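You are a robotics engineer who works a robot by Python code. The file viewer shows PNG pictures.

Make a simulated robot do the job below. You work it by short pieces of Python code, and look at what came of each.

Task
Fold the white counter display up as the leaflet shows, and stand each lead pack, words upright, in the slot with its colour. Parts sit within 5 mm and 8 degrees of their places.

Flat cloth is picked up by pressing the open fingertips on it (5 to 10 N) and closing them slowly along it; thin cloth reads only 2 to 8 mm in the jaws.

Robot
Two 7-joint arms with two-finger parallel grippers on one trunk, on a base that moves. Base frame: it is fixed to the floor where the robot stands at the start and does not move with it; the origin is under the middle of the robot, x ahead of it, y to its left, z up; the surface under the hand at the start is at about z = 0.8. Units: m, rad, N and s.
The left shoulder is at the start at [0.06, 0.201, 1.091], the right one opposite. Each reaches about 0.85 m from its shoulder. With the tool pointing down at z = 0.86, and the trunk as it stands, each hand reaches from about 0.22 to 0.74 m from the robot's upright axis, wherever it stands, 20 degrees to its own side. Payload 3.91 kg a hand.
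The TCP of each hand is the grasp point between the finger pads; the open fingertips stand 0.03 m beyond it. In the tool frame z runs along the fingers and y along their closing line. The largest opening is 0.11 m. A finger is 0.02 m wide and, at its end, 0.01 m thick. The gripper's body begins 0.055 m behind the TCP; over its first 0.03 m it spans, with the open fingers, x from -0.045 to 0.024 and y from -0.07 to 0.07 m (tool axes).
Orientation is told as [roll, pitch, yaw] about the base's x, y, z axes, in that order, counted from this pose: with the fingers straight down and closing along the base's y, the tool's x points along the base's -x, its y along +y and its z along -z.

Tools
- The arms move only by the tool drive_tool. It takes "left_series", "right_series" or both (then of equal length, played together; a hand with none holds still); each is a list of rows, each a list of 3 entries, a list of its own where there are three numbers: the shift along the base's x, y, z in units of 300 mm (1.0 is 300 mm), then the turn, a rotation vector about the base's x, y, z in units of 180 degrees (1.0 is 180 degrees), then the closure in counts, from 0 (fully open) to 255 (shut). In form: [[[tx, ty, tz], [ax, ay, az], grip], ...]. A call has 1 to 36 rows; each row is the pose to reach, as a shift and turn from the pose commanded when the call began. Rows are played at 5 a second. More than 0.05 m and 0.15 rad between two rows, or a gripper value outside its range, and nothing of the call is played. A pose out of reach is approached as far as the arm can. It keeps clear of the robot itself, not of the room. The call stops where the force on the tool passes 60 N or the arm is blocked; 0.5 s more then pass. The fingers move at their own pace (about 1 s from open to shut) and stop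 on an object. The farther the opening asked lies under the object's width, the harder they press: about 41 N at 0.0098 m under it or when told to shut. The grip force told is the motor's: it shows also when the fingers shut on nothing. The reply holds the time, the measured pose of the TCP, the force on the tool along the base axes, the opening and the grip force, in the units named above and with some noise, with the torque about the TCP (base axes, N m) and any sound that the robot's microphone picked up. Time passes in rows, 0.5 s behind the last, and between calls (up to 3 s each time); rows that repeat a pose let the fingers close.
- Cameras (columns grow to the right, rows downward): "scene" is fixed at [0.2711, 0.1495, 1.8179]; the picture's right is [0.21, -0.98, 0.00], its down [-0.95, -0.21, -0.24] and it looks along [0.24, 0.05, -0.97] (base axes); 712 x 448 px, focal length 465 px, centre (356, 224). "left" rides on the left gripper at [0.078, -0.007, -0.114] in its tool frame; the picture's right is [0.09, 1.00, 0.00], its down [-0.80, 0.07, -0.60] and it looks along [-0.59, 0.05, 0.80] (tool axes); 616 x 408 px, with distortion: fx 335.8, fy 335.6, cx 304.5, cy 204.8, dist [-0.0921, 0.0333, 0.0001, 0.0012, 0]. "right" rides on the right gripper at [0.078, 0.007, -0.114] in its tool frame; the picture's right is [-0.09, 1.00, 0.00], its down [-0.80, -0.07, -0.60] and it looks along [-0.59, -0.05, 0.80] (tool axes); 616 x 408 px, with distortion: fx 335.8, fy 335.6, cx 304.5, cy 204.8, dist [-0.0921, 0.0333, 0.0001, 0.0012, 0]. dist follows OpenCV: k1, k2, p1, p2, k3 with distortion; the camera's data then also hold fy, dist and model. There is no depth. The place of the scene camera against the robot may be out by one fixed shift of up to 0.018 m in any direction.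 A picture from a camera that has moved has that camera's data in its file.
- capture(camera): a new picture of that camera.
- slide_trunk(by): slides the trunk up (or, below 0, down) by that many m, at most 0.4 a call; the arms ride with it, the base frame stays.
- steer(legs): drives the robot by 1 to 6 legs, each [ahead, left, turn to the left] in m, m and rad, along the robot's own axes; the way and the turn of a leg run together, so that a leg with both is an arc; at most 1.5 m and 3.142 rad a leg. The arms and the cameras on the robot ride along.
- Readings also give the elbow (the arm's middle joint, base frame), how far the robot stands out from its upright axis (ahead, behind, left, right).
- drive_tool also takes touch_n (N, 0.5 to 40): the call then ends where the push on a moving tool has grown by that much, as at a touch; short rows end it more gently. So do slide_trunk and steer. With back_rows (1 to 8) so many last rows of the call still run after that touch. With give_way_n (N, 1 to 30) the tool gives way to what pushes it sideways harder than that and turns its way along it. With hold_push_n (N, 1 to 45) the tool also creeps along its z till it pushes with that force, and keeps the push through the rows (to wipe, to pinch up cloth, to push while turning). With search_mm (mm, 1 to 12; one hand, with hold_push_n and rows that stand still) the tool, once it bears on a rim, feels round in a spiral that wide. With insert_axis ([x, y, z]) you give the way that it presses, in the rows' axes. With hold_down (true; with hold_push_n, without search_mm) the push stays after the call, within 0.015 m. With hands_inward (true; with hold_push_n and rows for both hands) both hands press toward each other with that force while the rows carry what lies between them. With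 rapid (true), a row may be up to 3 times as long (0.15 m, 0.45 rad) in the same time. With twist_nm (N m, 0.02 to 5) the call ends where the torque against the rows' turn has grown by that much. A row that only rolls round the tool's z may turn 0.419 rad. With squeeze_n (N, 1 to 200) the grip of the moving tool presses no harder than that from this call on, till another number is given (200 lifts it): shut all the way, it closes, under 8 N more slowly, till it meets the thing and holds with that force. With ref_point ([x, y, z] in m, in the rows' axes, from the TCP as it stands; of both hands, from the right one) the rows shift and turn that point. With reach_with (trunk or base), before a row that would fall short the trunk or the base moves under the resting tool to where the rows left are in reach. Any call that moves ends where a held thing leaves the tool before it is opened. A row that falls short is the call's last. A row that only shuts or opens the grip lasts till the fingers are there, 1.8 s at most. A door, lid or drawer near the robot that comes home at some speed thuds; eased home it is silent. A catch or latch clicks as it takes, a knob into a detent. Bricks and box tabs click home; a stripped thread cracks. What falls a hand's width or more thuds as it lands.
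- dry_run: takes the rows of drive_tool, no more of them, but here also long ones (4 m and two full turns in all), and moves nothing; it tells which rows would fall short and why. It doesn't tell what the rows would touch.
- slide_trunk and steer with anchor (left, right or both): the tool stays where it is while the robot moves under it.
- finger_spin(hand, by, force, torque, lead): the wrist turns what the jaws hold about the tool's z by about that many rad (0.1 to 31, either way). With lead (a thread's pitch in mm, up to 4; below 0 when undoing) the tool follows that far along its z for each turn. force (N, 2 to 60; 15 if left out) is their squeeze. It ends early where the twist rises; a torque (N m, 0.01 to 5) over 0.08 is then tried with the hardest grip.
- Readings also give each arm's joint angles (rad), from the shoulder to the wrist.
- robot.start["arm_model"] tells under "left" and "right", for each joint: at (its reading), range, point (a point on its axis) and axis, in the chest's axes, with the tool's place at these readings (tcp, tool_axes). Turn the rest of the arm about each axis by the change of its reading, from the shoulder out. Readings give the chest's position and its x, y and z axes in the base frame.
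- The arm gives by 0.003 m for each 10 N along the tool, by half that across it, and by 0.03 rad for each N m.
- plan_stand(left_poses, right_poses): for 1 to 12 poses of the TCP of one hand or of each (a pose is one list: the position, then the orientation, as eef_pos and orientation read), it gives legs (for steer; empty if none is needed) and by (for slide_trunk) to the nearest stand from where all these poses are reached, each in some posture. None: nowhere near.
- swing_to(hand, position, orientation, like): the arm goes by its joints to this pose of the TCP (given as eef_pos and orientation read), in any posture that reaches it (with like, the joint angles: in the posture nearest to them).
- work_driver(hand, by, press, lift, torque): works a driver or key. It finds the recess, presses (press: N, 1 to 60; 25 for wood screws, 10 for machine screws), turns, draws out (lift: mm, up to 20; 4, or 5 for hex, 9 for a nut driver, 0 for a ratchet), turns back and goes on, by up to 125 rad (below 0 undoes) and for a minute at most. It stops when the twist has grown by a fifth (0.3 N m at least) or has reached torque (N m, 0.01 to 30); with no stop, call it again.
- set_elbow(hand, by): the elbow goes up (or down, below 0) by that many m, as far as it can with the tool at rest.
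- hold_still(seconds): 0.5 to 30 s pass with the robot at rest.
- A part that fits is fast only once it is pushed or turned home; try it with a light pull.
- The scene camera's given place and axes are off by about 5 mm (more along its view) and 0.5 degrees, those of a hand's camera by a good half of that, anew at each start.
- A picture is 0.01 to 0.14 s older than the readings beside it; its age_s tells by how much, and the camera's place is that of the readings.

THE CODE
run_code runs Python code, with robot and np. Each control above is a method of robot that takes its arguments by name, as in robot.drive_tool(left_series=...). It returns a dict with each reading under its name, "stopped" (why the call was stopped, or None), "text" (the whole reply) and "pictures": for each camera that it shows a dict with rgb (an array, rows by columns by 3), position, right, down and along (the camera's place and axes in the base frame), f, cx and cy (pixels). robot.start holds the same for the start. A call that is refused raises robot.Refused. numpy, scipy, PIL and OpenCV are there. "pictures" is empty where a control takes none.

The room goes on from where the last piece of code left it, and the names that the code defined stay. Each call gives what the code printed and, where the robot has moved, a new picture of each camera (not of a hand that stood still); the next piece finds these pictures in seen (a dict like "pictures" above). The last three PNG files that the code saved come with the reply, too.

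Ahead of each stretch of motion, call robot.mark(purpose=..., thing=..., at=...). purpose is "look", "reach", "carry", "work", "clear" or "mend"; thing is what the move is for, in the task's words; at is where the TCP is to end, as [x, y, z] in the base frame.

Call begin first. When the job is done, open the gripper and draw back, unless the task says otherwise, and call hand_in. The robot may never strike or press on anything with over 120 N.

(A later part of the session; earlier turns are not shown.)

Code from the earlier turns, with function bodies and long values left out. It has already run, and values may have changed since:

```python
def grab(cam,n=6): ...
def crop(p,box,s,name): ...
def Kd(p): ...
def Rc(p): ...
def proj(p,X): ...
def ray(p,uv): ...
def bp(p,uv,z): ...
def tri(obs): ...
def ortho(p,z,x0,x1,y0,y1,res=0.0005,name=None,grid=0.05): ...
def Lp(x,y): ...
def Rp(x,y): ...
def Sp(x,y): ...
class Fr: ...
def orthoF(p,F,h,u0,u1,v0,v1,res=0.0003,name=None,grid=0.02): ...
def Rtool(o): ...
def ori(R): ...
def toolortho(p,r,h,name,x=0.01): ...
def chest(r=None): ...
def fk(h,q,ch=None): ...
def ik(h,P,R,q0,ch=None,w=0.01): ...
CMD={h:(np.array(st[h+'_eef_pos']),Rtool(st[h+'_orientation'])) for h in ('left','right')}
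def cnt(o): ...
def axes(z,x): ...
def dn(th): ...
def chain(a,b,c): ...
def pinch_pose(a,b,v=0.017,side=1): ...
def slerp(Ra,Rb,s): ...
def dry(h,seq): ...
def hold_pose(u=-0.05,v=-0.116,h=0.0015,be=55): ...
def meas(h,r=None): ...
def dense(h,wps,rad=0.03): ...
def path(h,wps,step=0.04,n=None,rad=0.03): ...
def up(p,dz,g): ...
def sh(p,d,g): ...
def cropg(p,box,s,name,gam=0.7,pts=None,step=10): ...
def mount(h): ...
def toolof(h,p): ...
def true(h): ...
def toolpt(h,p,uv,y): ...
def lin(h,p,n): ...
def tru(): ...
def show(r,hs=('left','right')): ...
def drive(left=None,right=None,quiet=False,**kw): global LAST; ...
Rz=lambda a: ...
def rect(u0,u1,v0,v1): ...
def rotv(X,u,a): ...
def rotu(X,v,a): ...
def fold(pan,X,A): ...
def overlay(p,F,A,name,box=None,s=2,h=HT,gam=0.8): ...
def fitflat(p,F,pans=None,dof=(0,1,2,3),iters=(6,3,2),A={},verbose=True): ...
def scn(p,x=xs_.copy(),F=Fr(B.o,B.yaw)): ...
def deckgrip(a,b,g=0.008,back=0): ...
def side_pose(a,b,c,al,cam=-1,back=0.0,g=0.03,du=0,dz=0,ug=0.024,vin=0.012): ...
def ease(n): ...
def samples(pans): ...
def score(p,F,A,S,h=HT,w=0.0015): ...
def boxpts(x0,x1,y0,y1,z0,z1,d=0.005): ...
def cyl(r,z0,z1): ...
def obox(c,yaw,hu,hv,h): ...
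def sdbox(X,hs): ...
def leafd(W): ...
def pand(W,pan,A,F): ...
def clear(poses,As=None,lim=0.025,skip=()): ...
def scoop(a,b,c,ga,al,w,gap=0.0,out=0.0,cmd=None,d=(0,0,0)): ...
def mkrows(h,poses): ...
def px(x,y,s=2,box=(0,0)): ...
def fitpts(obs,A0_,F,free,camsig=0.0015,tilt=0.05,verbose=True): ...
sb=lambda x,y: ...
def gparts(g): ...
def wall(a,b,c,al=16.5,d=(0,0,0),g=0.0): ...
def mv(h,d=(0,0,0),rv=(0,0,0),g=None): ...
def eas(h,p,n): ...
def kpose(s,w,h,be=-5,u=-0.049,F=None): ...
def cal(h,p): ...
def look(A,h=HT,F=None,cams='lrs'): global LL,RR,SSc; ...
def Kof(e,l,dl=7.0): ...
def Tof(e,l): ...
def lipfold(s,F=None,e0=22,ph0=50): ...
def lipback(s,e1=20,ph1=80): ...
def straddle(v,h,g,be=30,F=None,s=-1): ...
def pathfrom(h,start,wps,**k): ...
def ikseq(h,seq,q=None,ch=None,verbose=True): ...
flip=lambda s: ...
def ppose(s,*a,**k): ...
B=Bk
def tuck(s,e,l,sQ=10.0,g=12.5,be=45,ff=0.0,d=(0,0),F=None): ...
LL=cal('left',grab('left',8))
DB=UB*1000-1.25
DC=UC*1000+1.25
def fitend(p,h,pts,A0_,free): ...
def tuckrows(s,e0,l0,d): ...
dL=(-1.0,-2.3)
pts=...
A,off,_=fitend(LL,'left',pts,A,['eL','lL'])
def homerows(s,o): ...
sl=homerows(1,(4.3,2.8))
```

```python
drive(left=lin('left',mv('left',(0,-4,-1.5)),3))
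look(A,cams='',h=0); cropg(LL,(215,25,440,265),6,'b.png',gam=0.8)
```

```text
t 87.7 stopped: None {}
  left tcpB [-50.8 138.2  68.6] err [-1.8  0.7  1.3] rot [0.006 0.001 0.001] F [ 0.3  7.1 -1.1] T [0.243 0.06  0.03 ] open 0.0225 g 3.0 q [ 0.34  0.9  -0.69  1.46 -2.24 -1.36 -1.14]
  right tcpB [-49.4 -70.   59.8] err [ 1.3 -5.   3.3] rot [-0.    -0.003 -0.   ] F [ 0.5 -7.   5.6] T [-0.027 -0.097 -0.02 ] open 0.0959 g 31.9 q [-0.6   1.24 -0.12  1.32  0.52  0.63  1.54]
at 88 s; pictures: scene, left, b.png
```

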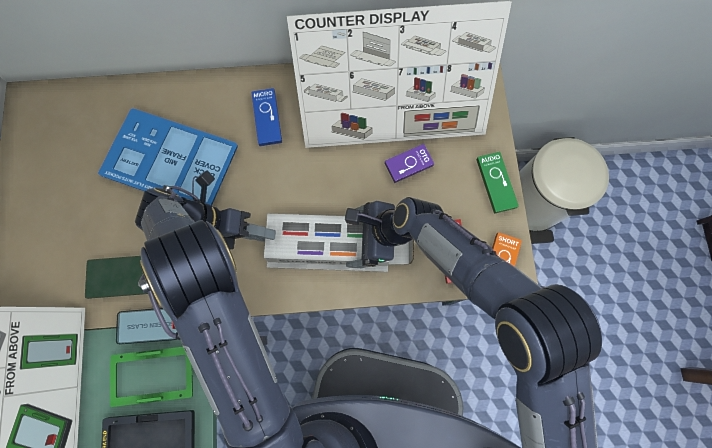

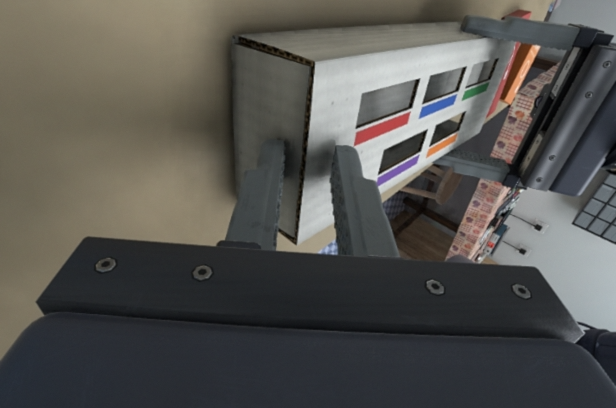

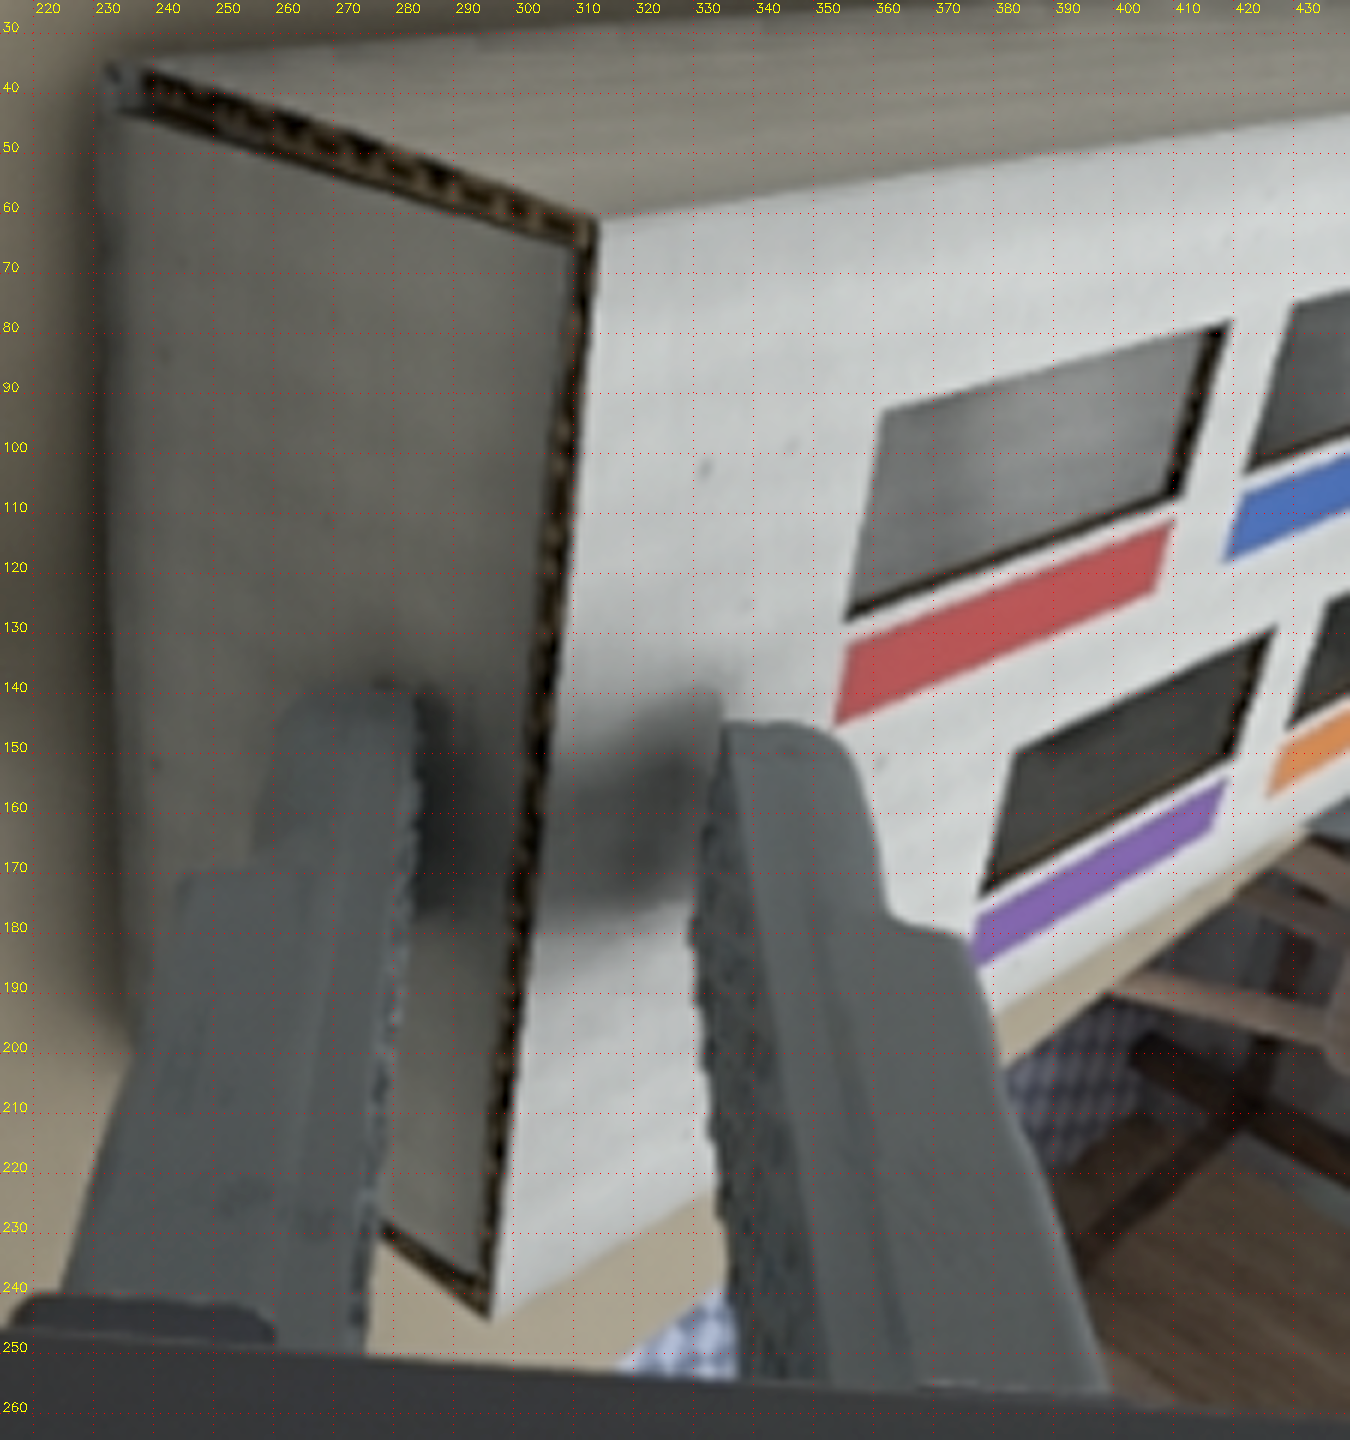

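```python
hl=mv('left',(0,7.5,-8))
robot.mark(purpose='work',thing='counter display: hold it down by the deck',at=list(map(float,hl[0])))
drive(left=[mv('left',(0,3.5,-1)),mv('left',(0,7,-3)),mv('left',(0,7.5,-6)),hl])
B4=B; B=Fr(B4.w([0.0003,-0.0022,0]),B4.yaw)
c=CMD['right']; c=(c[0],c[1],0.11)
pre=tuck(-1,20,48,d=(7,0)); w3=tuck(-1,20,48,d=(9,14),be=42)
w1=(c[0]-c[1][:,2]*0.045,c[1],0.11); w2=(B.w([-0.049,-0.17,0.105]),slerp(c[1],pre[1],0.6),0.04)
go=pathfrom('right',c,[w1,w2,w3,pre],rad=0.015); print(len(go))
A=dict(a=90,b=90,c=90,eR=20,lR=48,eL=92,lL=88); clear(go,A)
txt=dry('right',go+[tuck(-1,40,90),tuck(-1,70,105)])['text']; print(txt)
if txt.startswith('every'):
    robot.mark(purpose='reach',thing='counter display: right end flap, behind its lip',at=list(map(float,pre[0])))
    drive(right=[up(c,0.002,0.11)]+go)
    look(A,cams='s'); RR=cal('right',grab('right',8)); cropg(RR,(305,5,510,235),6,'a.png',gam=0.8); cropg(LL,(215,25,440,265),4,'b.png',gam=0.8)
```

```text
t 88.8 stopped: None {}
  left tcpB [-51.3 142.6  64. ] err [-2.3 -2.4  4.6] rot [-0.017 -0.001 -0.002] F [-0.3  0.5 13.7] T [-0.378 -0.017  0.   ] open 0.0227 g 4.5 q [ 0.36  0.93 -0.68  1.43 -2.23 -1.39 -1.15]
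  right tcpB [-50.5 -68.   58.9] err [ 0.2 -3.   2.4] rot [-0.004 -0.007 -0.   ] F [ 2.1 -1.8  3.9] T [-0.412  0.384  0.18 ] open 0.0959 g 31.8 q [-0.6   1.24 -0.13  1.32  0.52  0.63  1.54]
16
clear: {'fing/back': (4.7, 0), 'fing/deck': (4.5, 4), 'fing/front': (7.0, 4), 'fing/lipR': (4.7, 15), 'fing/table': (11.5, 15), 'fing/red': (15.4, 15), 'fing/endR': (21.1, 15), 'body/red': (19.2, 15)}
every row is in reach
t 92.5 stopped: None {}
  left tcpB [-51.4 145.   63.9] err [-2.1 -2.2  4.5] rot [-0.019 -0.003 -0.003] F [-1.8  0.1 12.7] T [-0.329 -0.026 -0.02 ] open 0.0225 g 4.3 q [ 0.37  0.93 -0.68  1.43 -2.23 -1.39 -1.15]
  right tcpB [ -49.7 -224.    43.6] err [-0.7 -1.2 -0.6] rot [-0.003 -0.006 -0.003] F [ 0.2 -0.5  0. ] T [-0.003 -0.02   0.03 ] open 0.0124 g 0.1 q [ 0.18  1.18  0.42  1.49  0.06  0.62 -0.18]
at 93 s; pictures: scene, right, left, c.png, a.png, b.png
```

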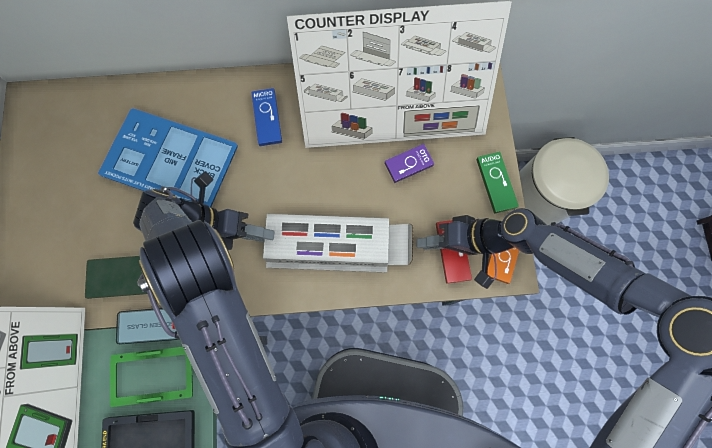

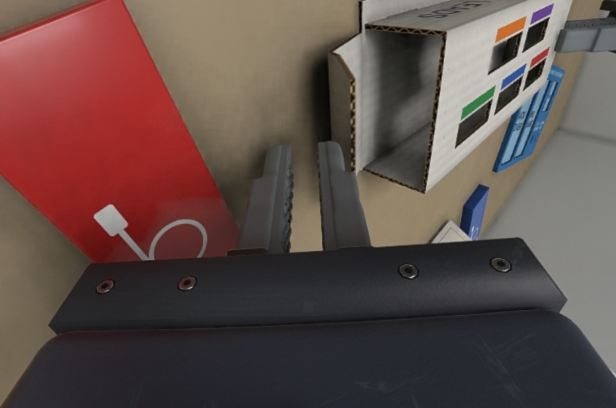

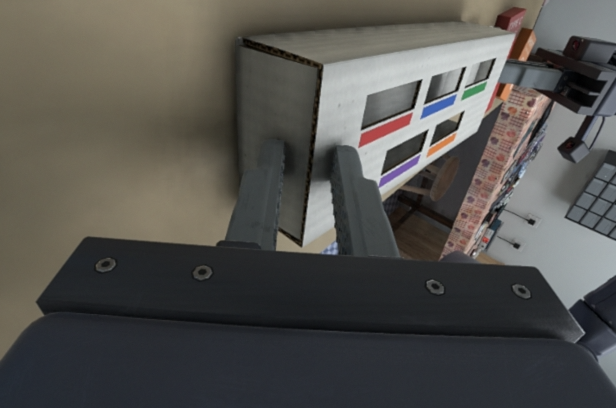

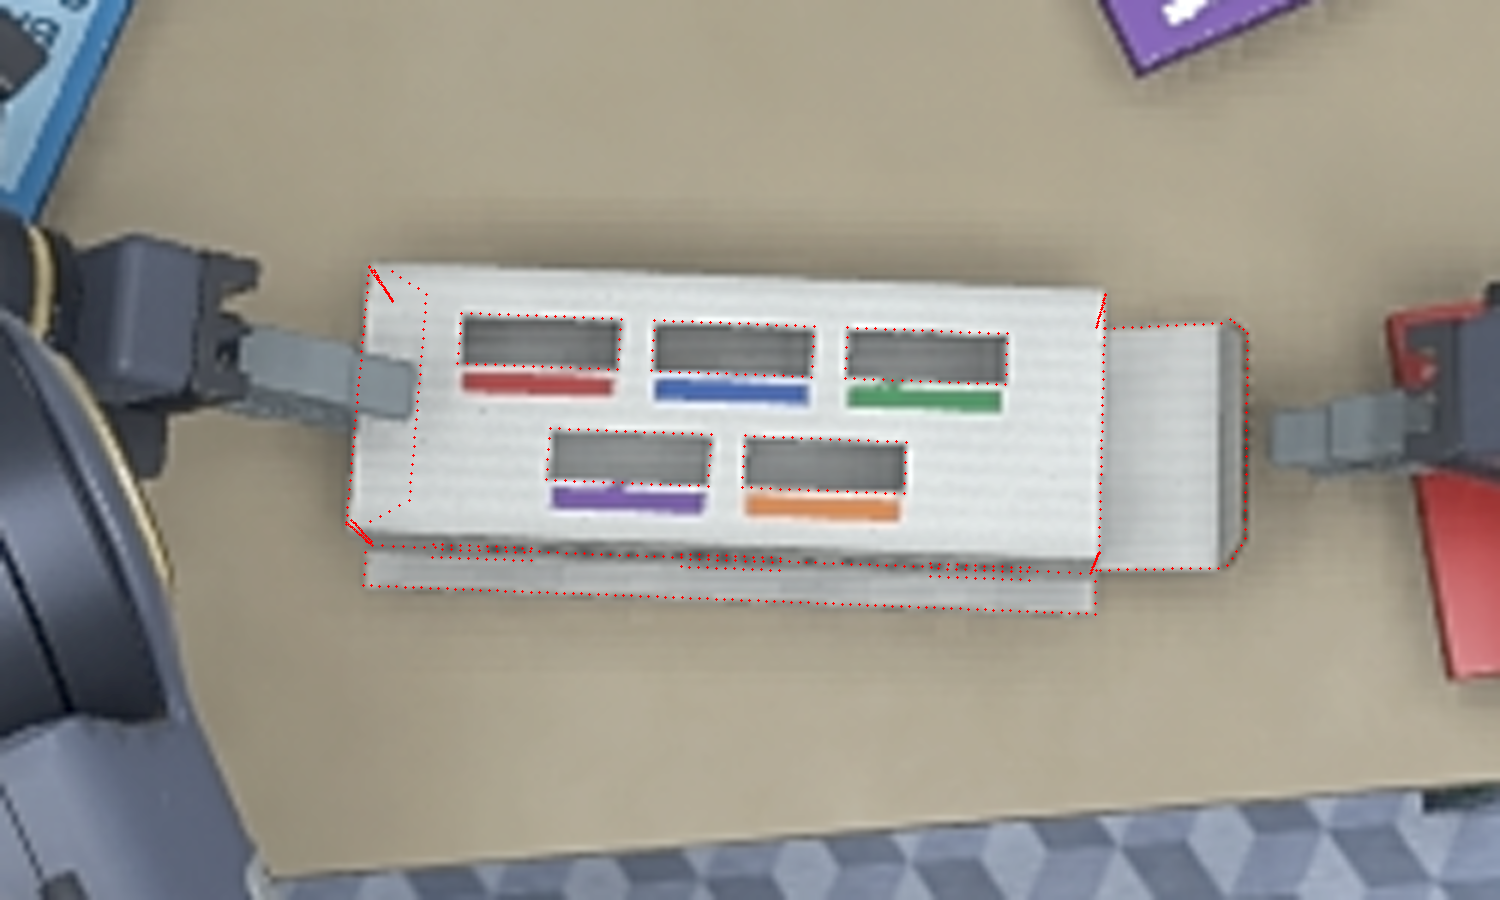

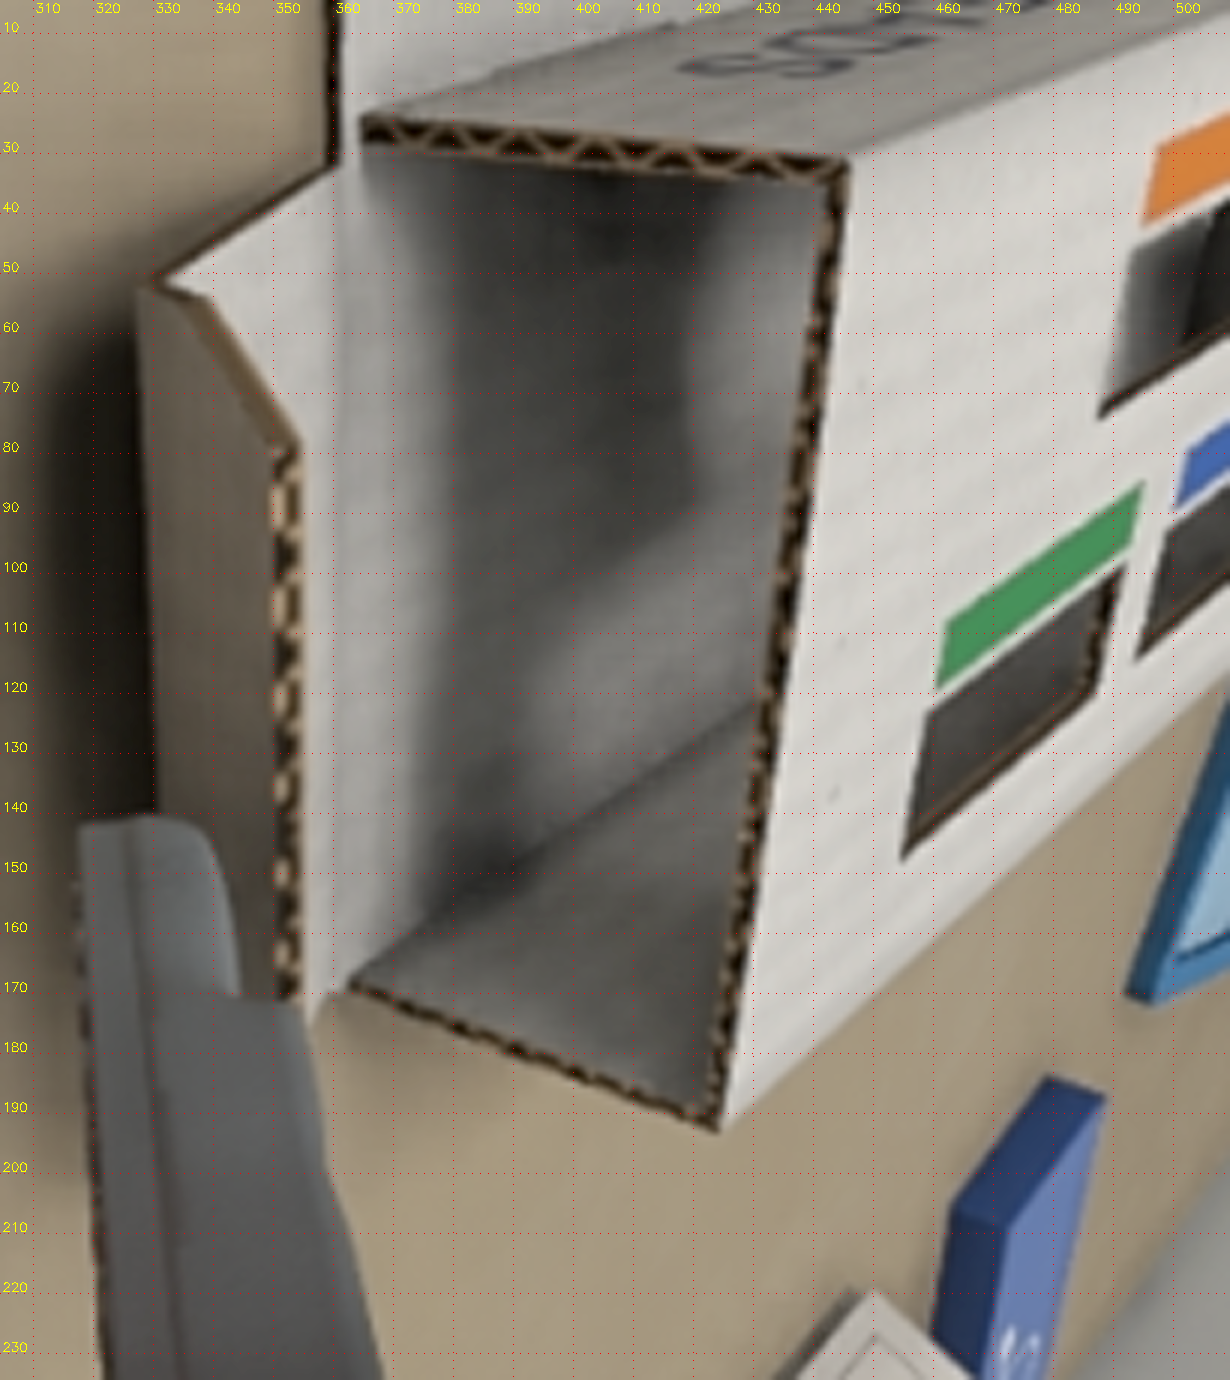

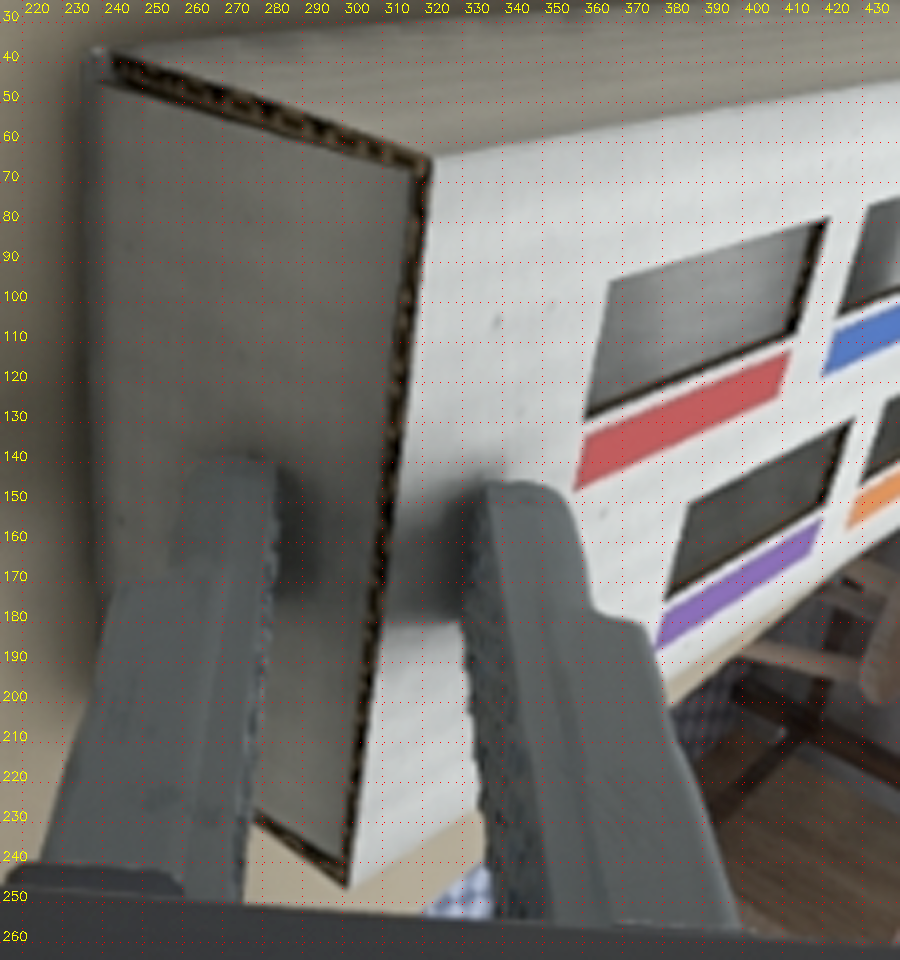

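```python
pts=[('deck',(DC,-131,0),(446.3,30.8)),('deck',(DB,-131,0),(424.8,193.5)),('front',(191.3,-131,0),(364.3,23.3)),('deck',(64.6,-96.8,0),(454.7,148.3)),('deck',(83,-40.2,0),(492.3,98)),('deck',(105.1,-62.5,0),(487.3,74.8)),('back',(-0.7,-131,2.5),(362.5,167.5)),
('endR',(-94,-178.9,2.5),(331.3,51.3)),('lipR',(-86,-200,0),(349.5,78.7)),('lipR',(-86,-200,2.5),(354.7,78)),('lipR',(-94,-187,2.5),(339.3,54))]
A,off,_=fitend(RR,'right',pts,A,['eR','lR']); print(Tof(A['eR'],A['lR']))
dR=(off[1],-off[2]+0.3)
if abs(A['eR']-19)<5 and abs(A['lR']-50)<8 and np.abs(off).max()<4:
    sr=tuckrows(-1,A['eR'],A['lR'],dR)
    robot.mark(purpose='work',thing='counter display: fold the right end up and tuck its lip under the deck',at=list(map(float,sr[-1][0])))
    drive(right=sr)
    A.update(eR=57,lR=108); look(A,cams='r'); cropg(RR,(265,15,500,255),6,'a.png',gam=0.8)
```

```text
box shift [-1.2  1.8  0.1] {'eR': 18.9, 'lR': 51.0} hand vs cmd in box frame [ 0.4 -3.  -0.7] res [1.9 0.9 1.3 1.8 1.  1.6 0.6 0.9 0.6 1.  0.9]
[185.1915  35.326 ]
t 95.9 stopped: None {}
  left tcpB [-51.4 145.1  64. ] err [-2.1 -2.1  4.6] rot [-0.017 -0.003 -0.001] F [-0.3  1.9 12.1] T [-0.347 -0.012 -0.03 ] open 0.0224 g 4.1 q [ 0.37  0.93 -0.68  1.43 -2.23 -1.39 -1.15]
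  right tcpB [ -49.5 -173.5   62.8] err [-0.5 -4.   3.4] rot [ 0.004 -0.005  0.002] F [ 0.9 -4.1  8.8] T [0.178 0.031 0.07 ] open 0.0126 g 1.2 q [ 0.07  1.19  0.43  1.48  0.08  0.58 -0.1 ]
at 96 s; pictures: scene, right, b.png, a.png
```

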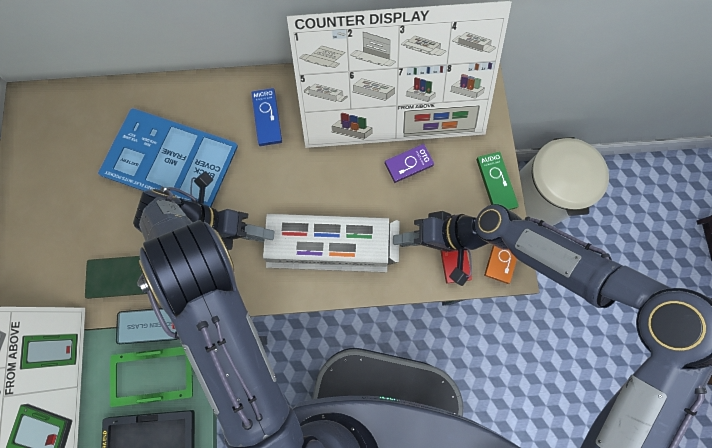

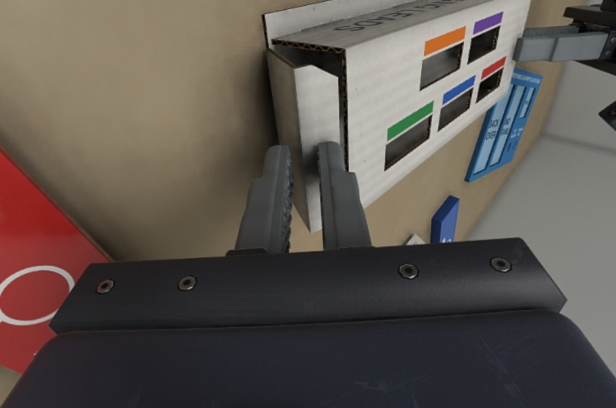

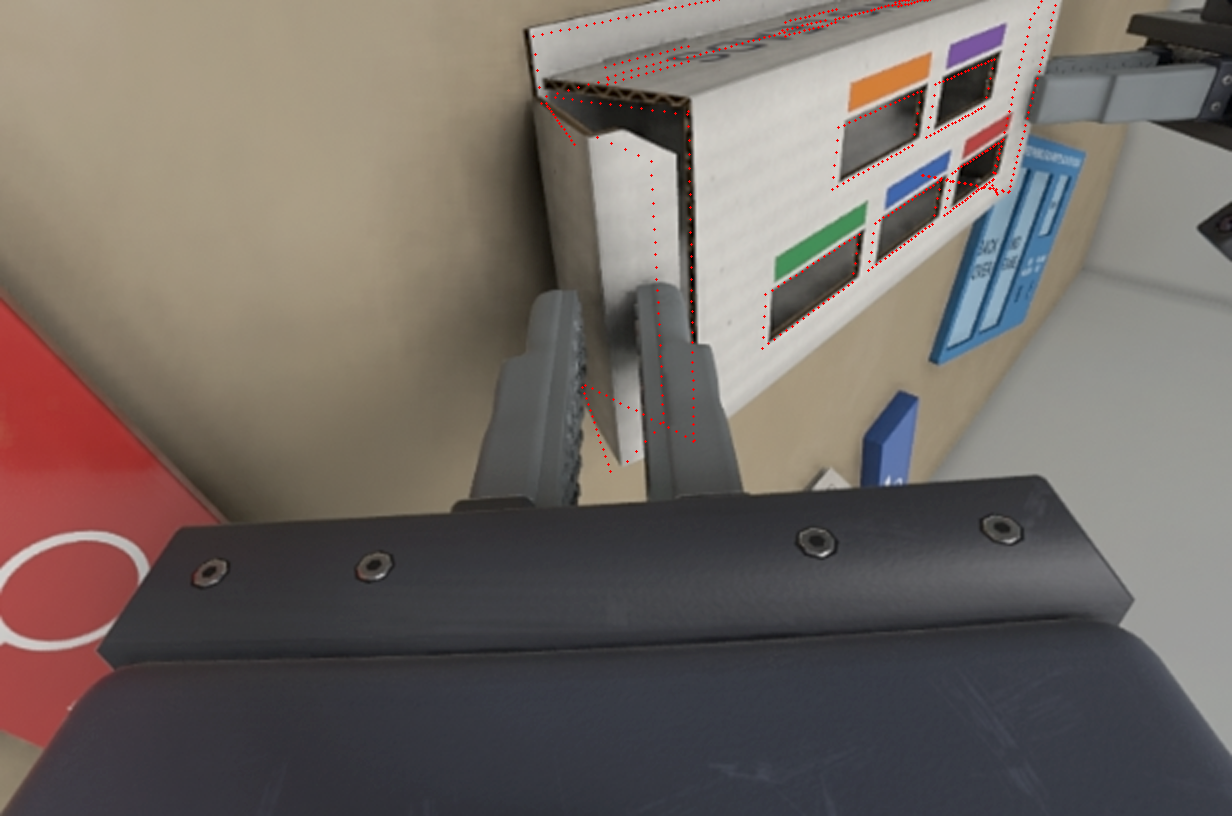

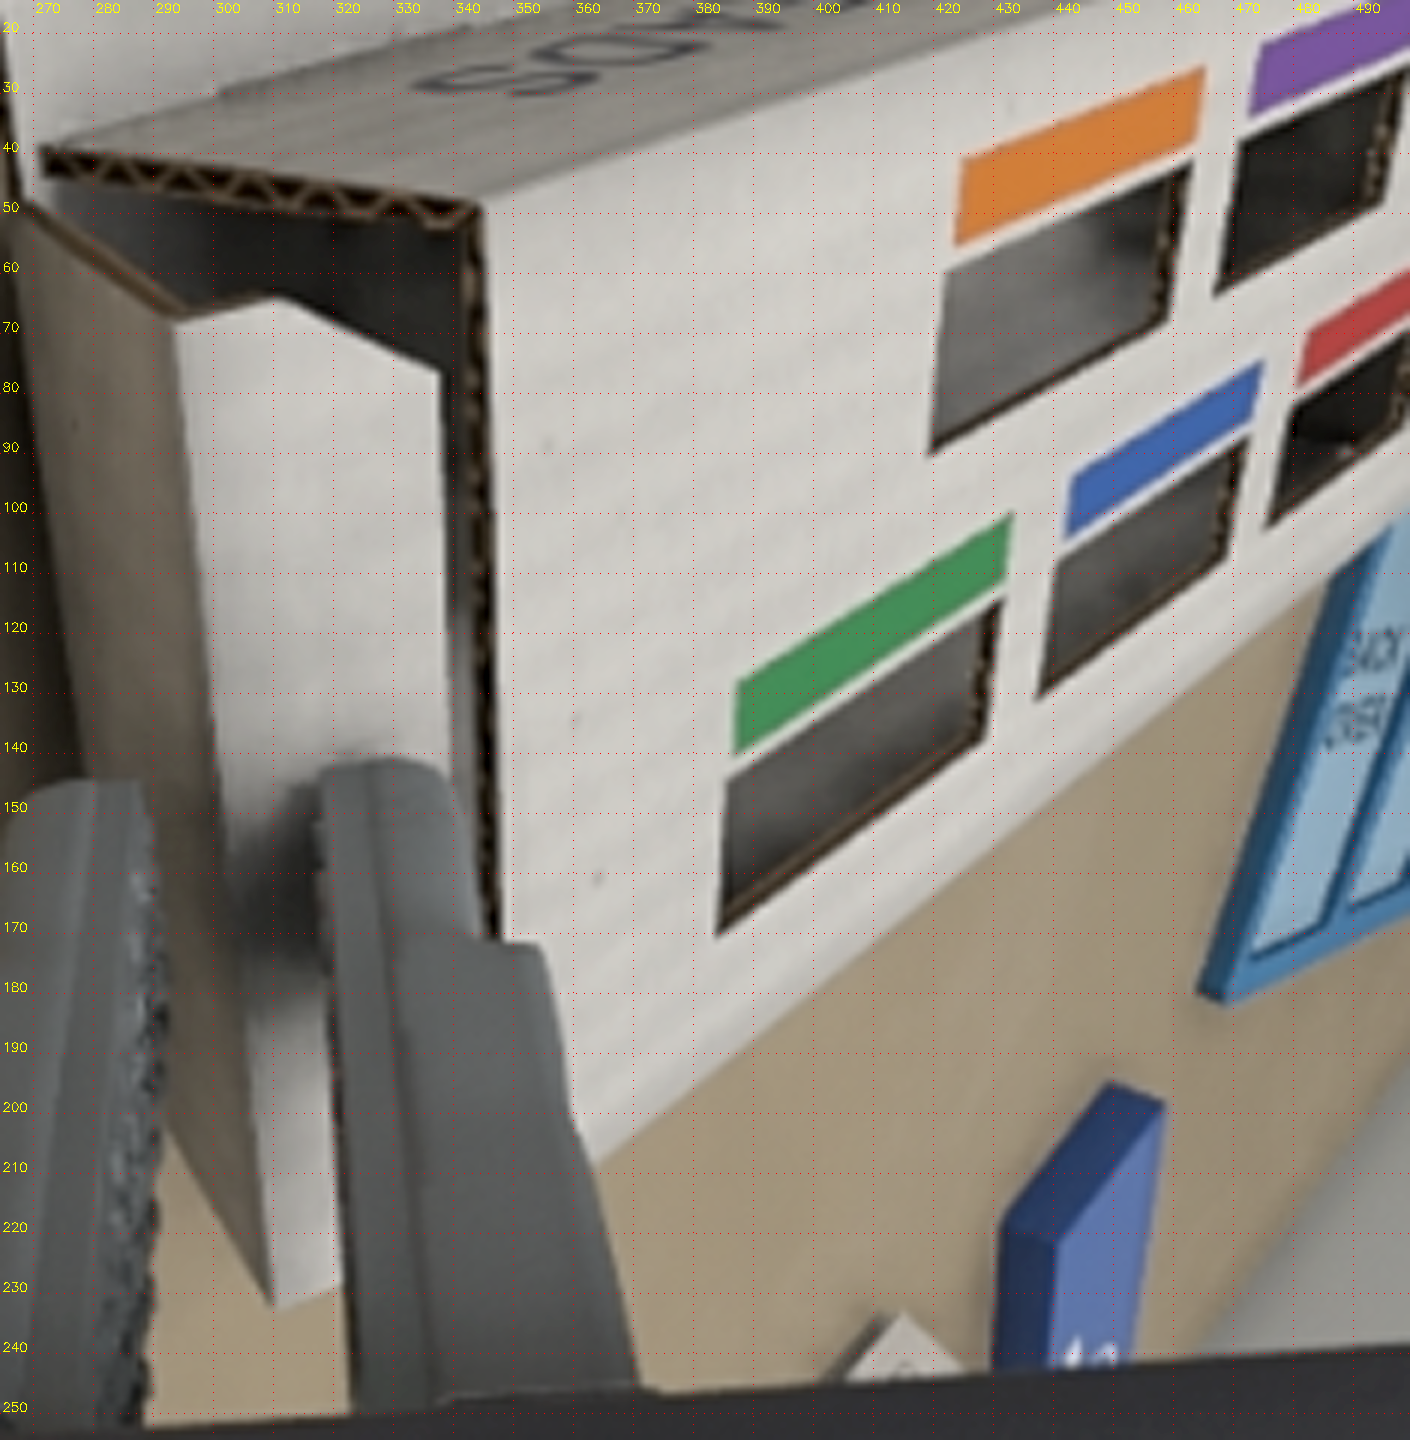

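```python
pts=[('deck',(DC,-131,0),(345.2,48)),('front',(191.3,-131,0),(271,38.5)),('deck',(64.6,-96.8,0),(383.7,171)),('deck',(83,-40.2,0),(431.7,114)),('deck',(105.1,-62.5,0),(419,90.7)),('deck',(123.5,-6,0),(463.5,41)),('floor',(-110,-133,2.5),px(530,28)),
('lipR',(-94,-178.5,0),(293,68)),('lipR',(-86,-200,0),(338,76.5)),('lipR',(-94,-187,0),(310.5,63.7)),('lipR',(-3.5,-178.5,0),(310,233))]
A,off,_=fitend(RR,'right',pts,A,['eR','lR']); print(Tof(A['eR'],A['lR']),Tof(57,108))
```

```text
box shift [-1.8  0.1 -0.8] {'eR': 62.8, 'lR': 99.1} hand vs cmd in box frame [ 1.3 -4.1  4.3] res [1.8 0.6 0.9 0.5 1.  1.5 0.4 1.2 0.5 0.9 0.7]
[134.8672  50.6454] [138.6201  47.2307]
at 96 s; pictures: none, as the robot has not moved
```

```python
o=CMD['right'][0]-tuck(-1,62.8,99.1,sQ=8.5)[0]; print(o@B.R)
sr=[]
for (e,l),dz in zip(((62,107),(62.5,112),(65,112),(68,110),(71,107),(73.5,104),(75,102)),(0.5,1,1,1,1,.8,.6)):
    p_=tuck(-1,e,l,sQ=8.5); sr.append((p_[0]+o-[0,0,dz/1000],p_[1],p_[2]))
drive(right=sr)
A.update(eR=75,lR=102); look(A,cams=''); cropg(RR,(235,15,470,255),6,'a.png',gam=0.8)
```

```text
[ 0.      0.0024 -0.0044]
t 97.5 stopped: None {}
  left tcpB [-51.4 145.2  64.1] err [-2.1 -2.   4.8] rot [-0.017 -0.003 -0.001] F [-0.8  3.3 10.3] T [-0.294 -0.062 -0.01 ] open 0.0223 g 2.7 q [ 0.37  0.93 -0.68  1.43 -2.23 -1.39 -1.15]
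  right tcpB [ -49.5 -163.5   60.9] err [-0.5 -4.1  0.6] rot [-0.003 -0.004  0.002] F [-0.1 -9.5  4.7] T [-0.089  0.015  0.06 ] open 0.0128 g 3.1 q [ 0.04  1.19  0.42  1.48  0.08  0.57 -0.09]
at 98 s; pictures: scene, right, a.png
```

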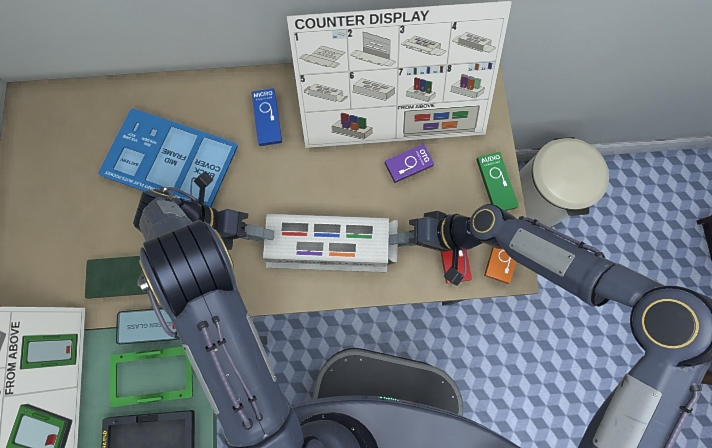

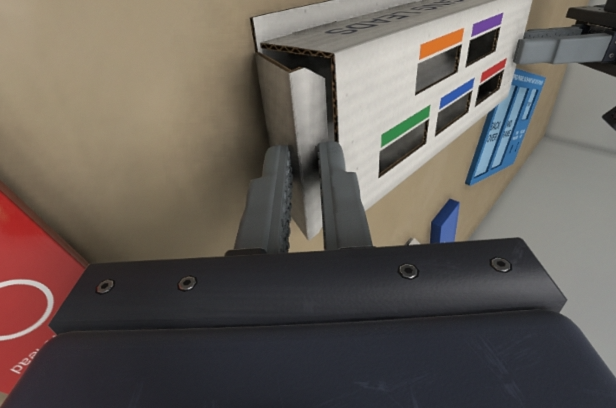

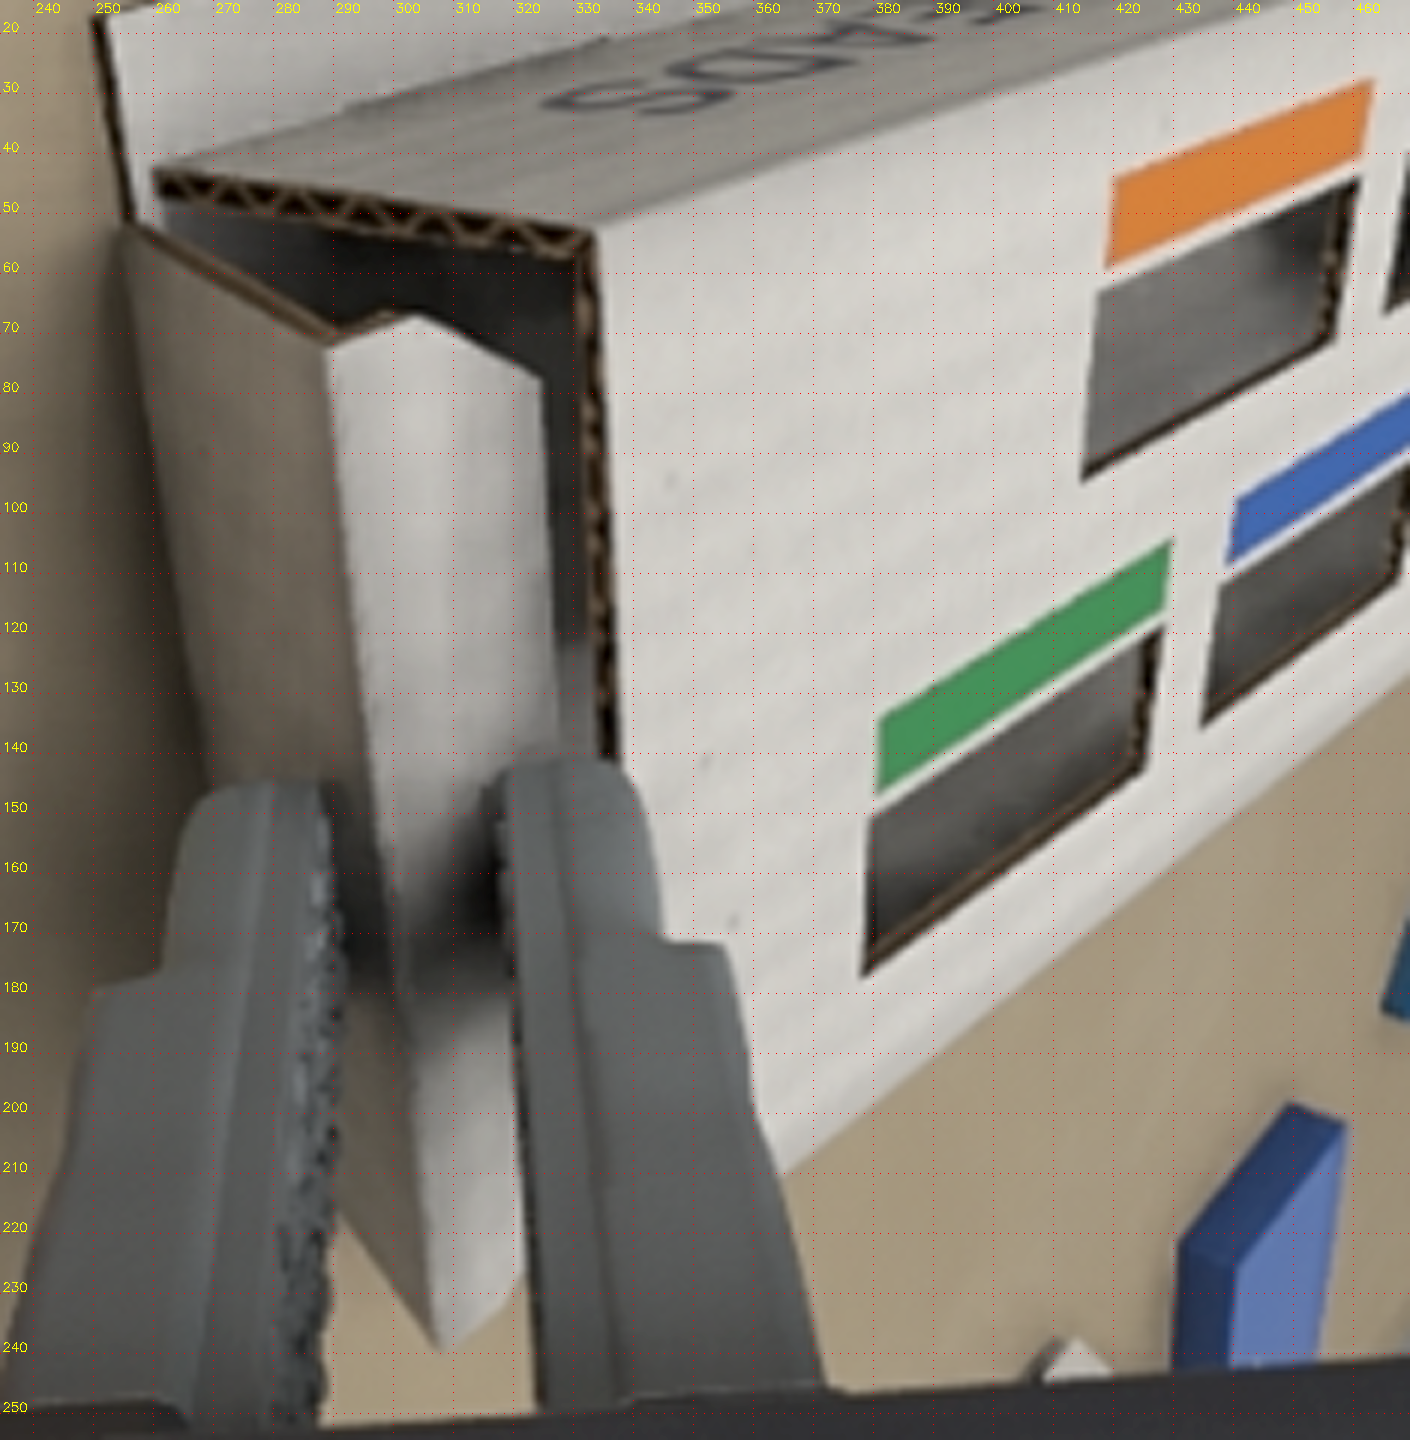

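```python
pts=[('deck',(DC,-131,0),(334,52.5)),('front',(191.3,-131,0),(259.7,42.5)),('deck',(64.6,-96.8,0),(377.7,177.7)),('deck',(83,-40.2,0),(428.7,118.3)),('deck',(105.1,-62.5,0),(414.5,95)),('deck',(123.5,-6,0),(461.5,43.5)),('floor',(-110,-133,2.5),(252.5,16)),
('lipR',(-94,-178.5,0),(289,72.3)),('lipR',(-86,-200,0),(324.8,77.3)),('lipR',(-94,-187,0),(304,66.7)),('lipR',(-3.5,-178.5,0),(308,240))]
A,off,_=fitend(RR,'right',pts,A,['eR','lR']); print(Tof(A['eR'],A['lR']))
t,R=CMD['right']; 
for sg in (1,-1): print((B.l(t+R@np.array([0,sg*0.0064,0.03]))*1000+off).round(1))
```

```text
box shift [-2.   0.9 -1.4] {'eR': 67.5, 'lR': 115.2} hand vs cmd in box frame [ 1.4 -5.   2. ] res [2.  0.3 1.2 1.1 1.2 1.6 0.7 1.5 0.6 1.3 0.8]
[129.9799  44.997 ]
[ -47.6 -138.7   45.6]
[ -47.6 -147.8   36.5]
at 98 s; pictures: none, as the robot has not moved
```

```python
sr=[ppose(-1,w,h,45,g/1000,cmd=c_) for w,h,g,c_ in ((142.8,36,12.5,.0125),(142,37.5,12.5,.0125),(141,39,12.5,.0125),(140.5,40.5,13,.021),(140,42,17,.021),(138,42,21,.021),(135,42,21,.021),(132,42,21,.021),(130,41.7,21,.021),(128.7,41.5,21,.021))]
drive(right=sr)
A.update(eR=90,lR=90); look(A,cams='s',h=0); cropg(RR,(205,15,440,255),6,'a.png',gam=0.8); cropg(LL,(215,25,440,265),4,'b.png',gam=0.8)
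```

```text
t 100.0 stopped: None {}
  left tcpB [-50.9 151.2  65.4] err [-1.6  4.   6. ] rot [-0.002 -0.005  0.005] F [ 0.1 12.8 13.4] T [-0.031 -0.005  0.04 ] open 0.022 g 2.8 q [ 0.37  0.92 -0.68  1.43 -2.23 -1.38 -1.15]
  right tcpB [ -49.2 -150.1   70.2] err [-0.2 -7.6  0.1] rot [-0.02  -0.002 -0.003] F [  0.2 -18.6  -1.3] T [-0.524  0.018  0.05 ] open 0.0228 g 6.6 q [-0.01  1.18  0.41  1.47  0.09  0.56 -0.04]
at 100 s; pictures: scene, right, left, c.png, a.png, b.png
```

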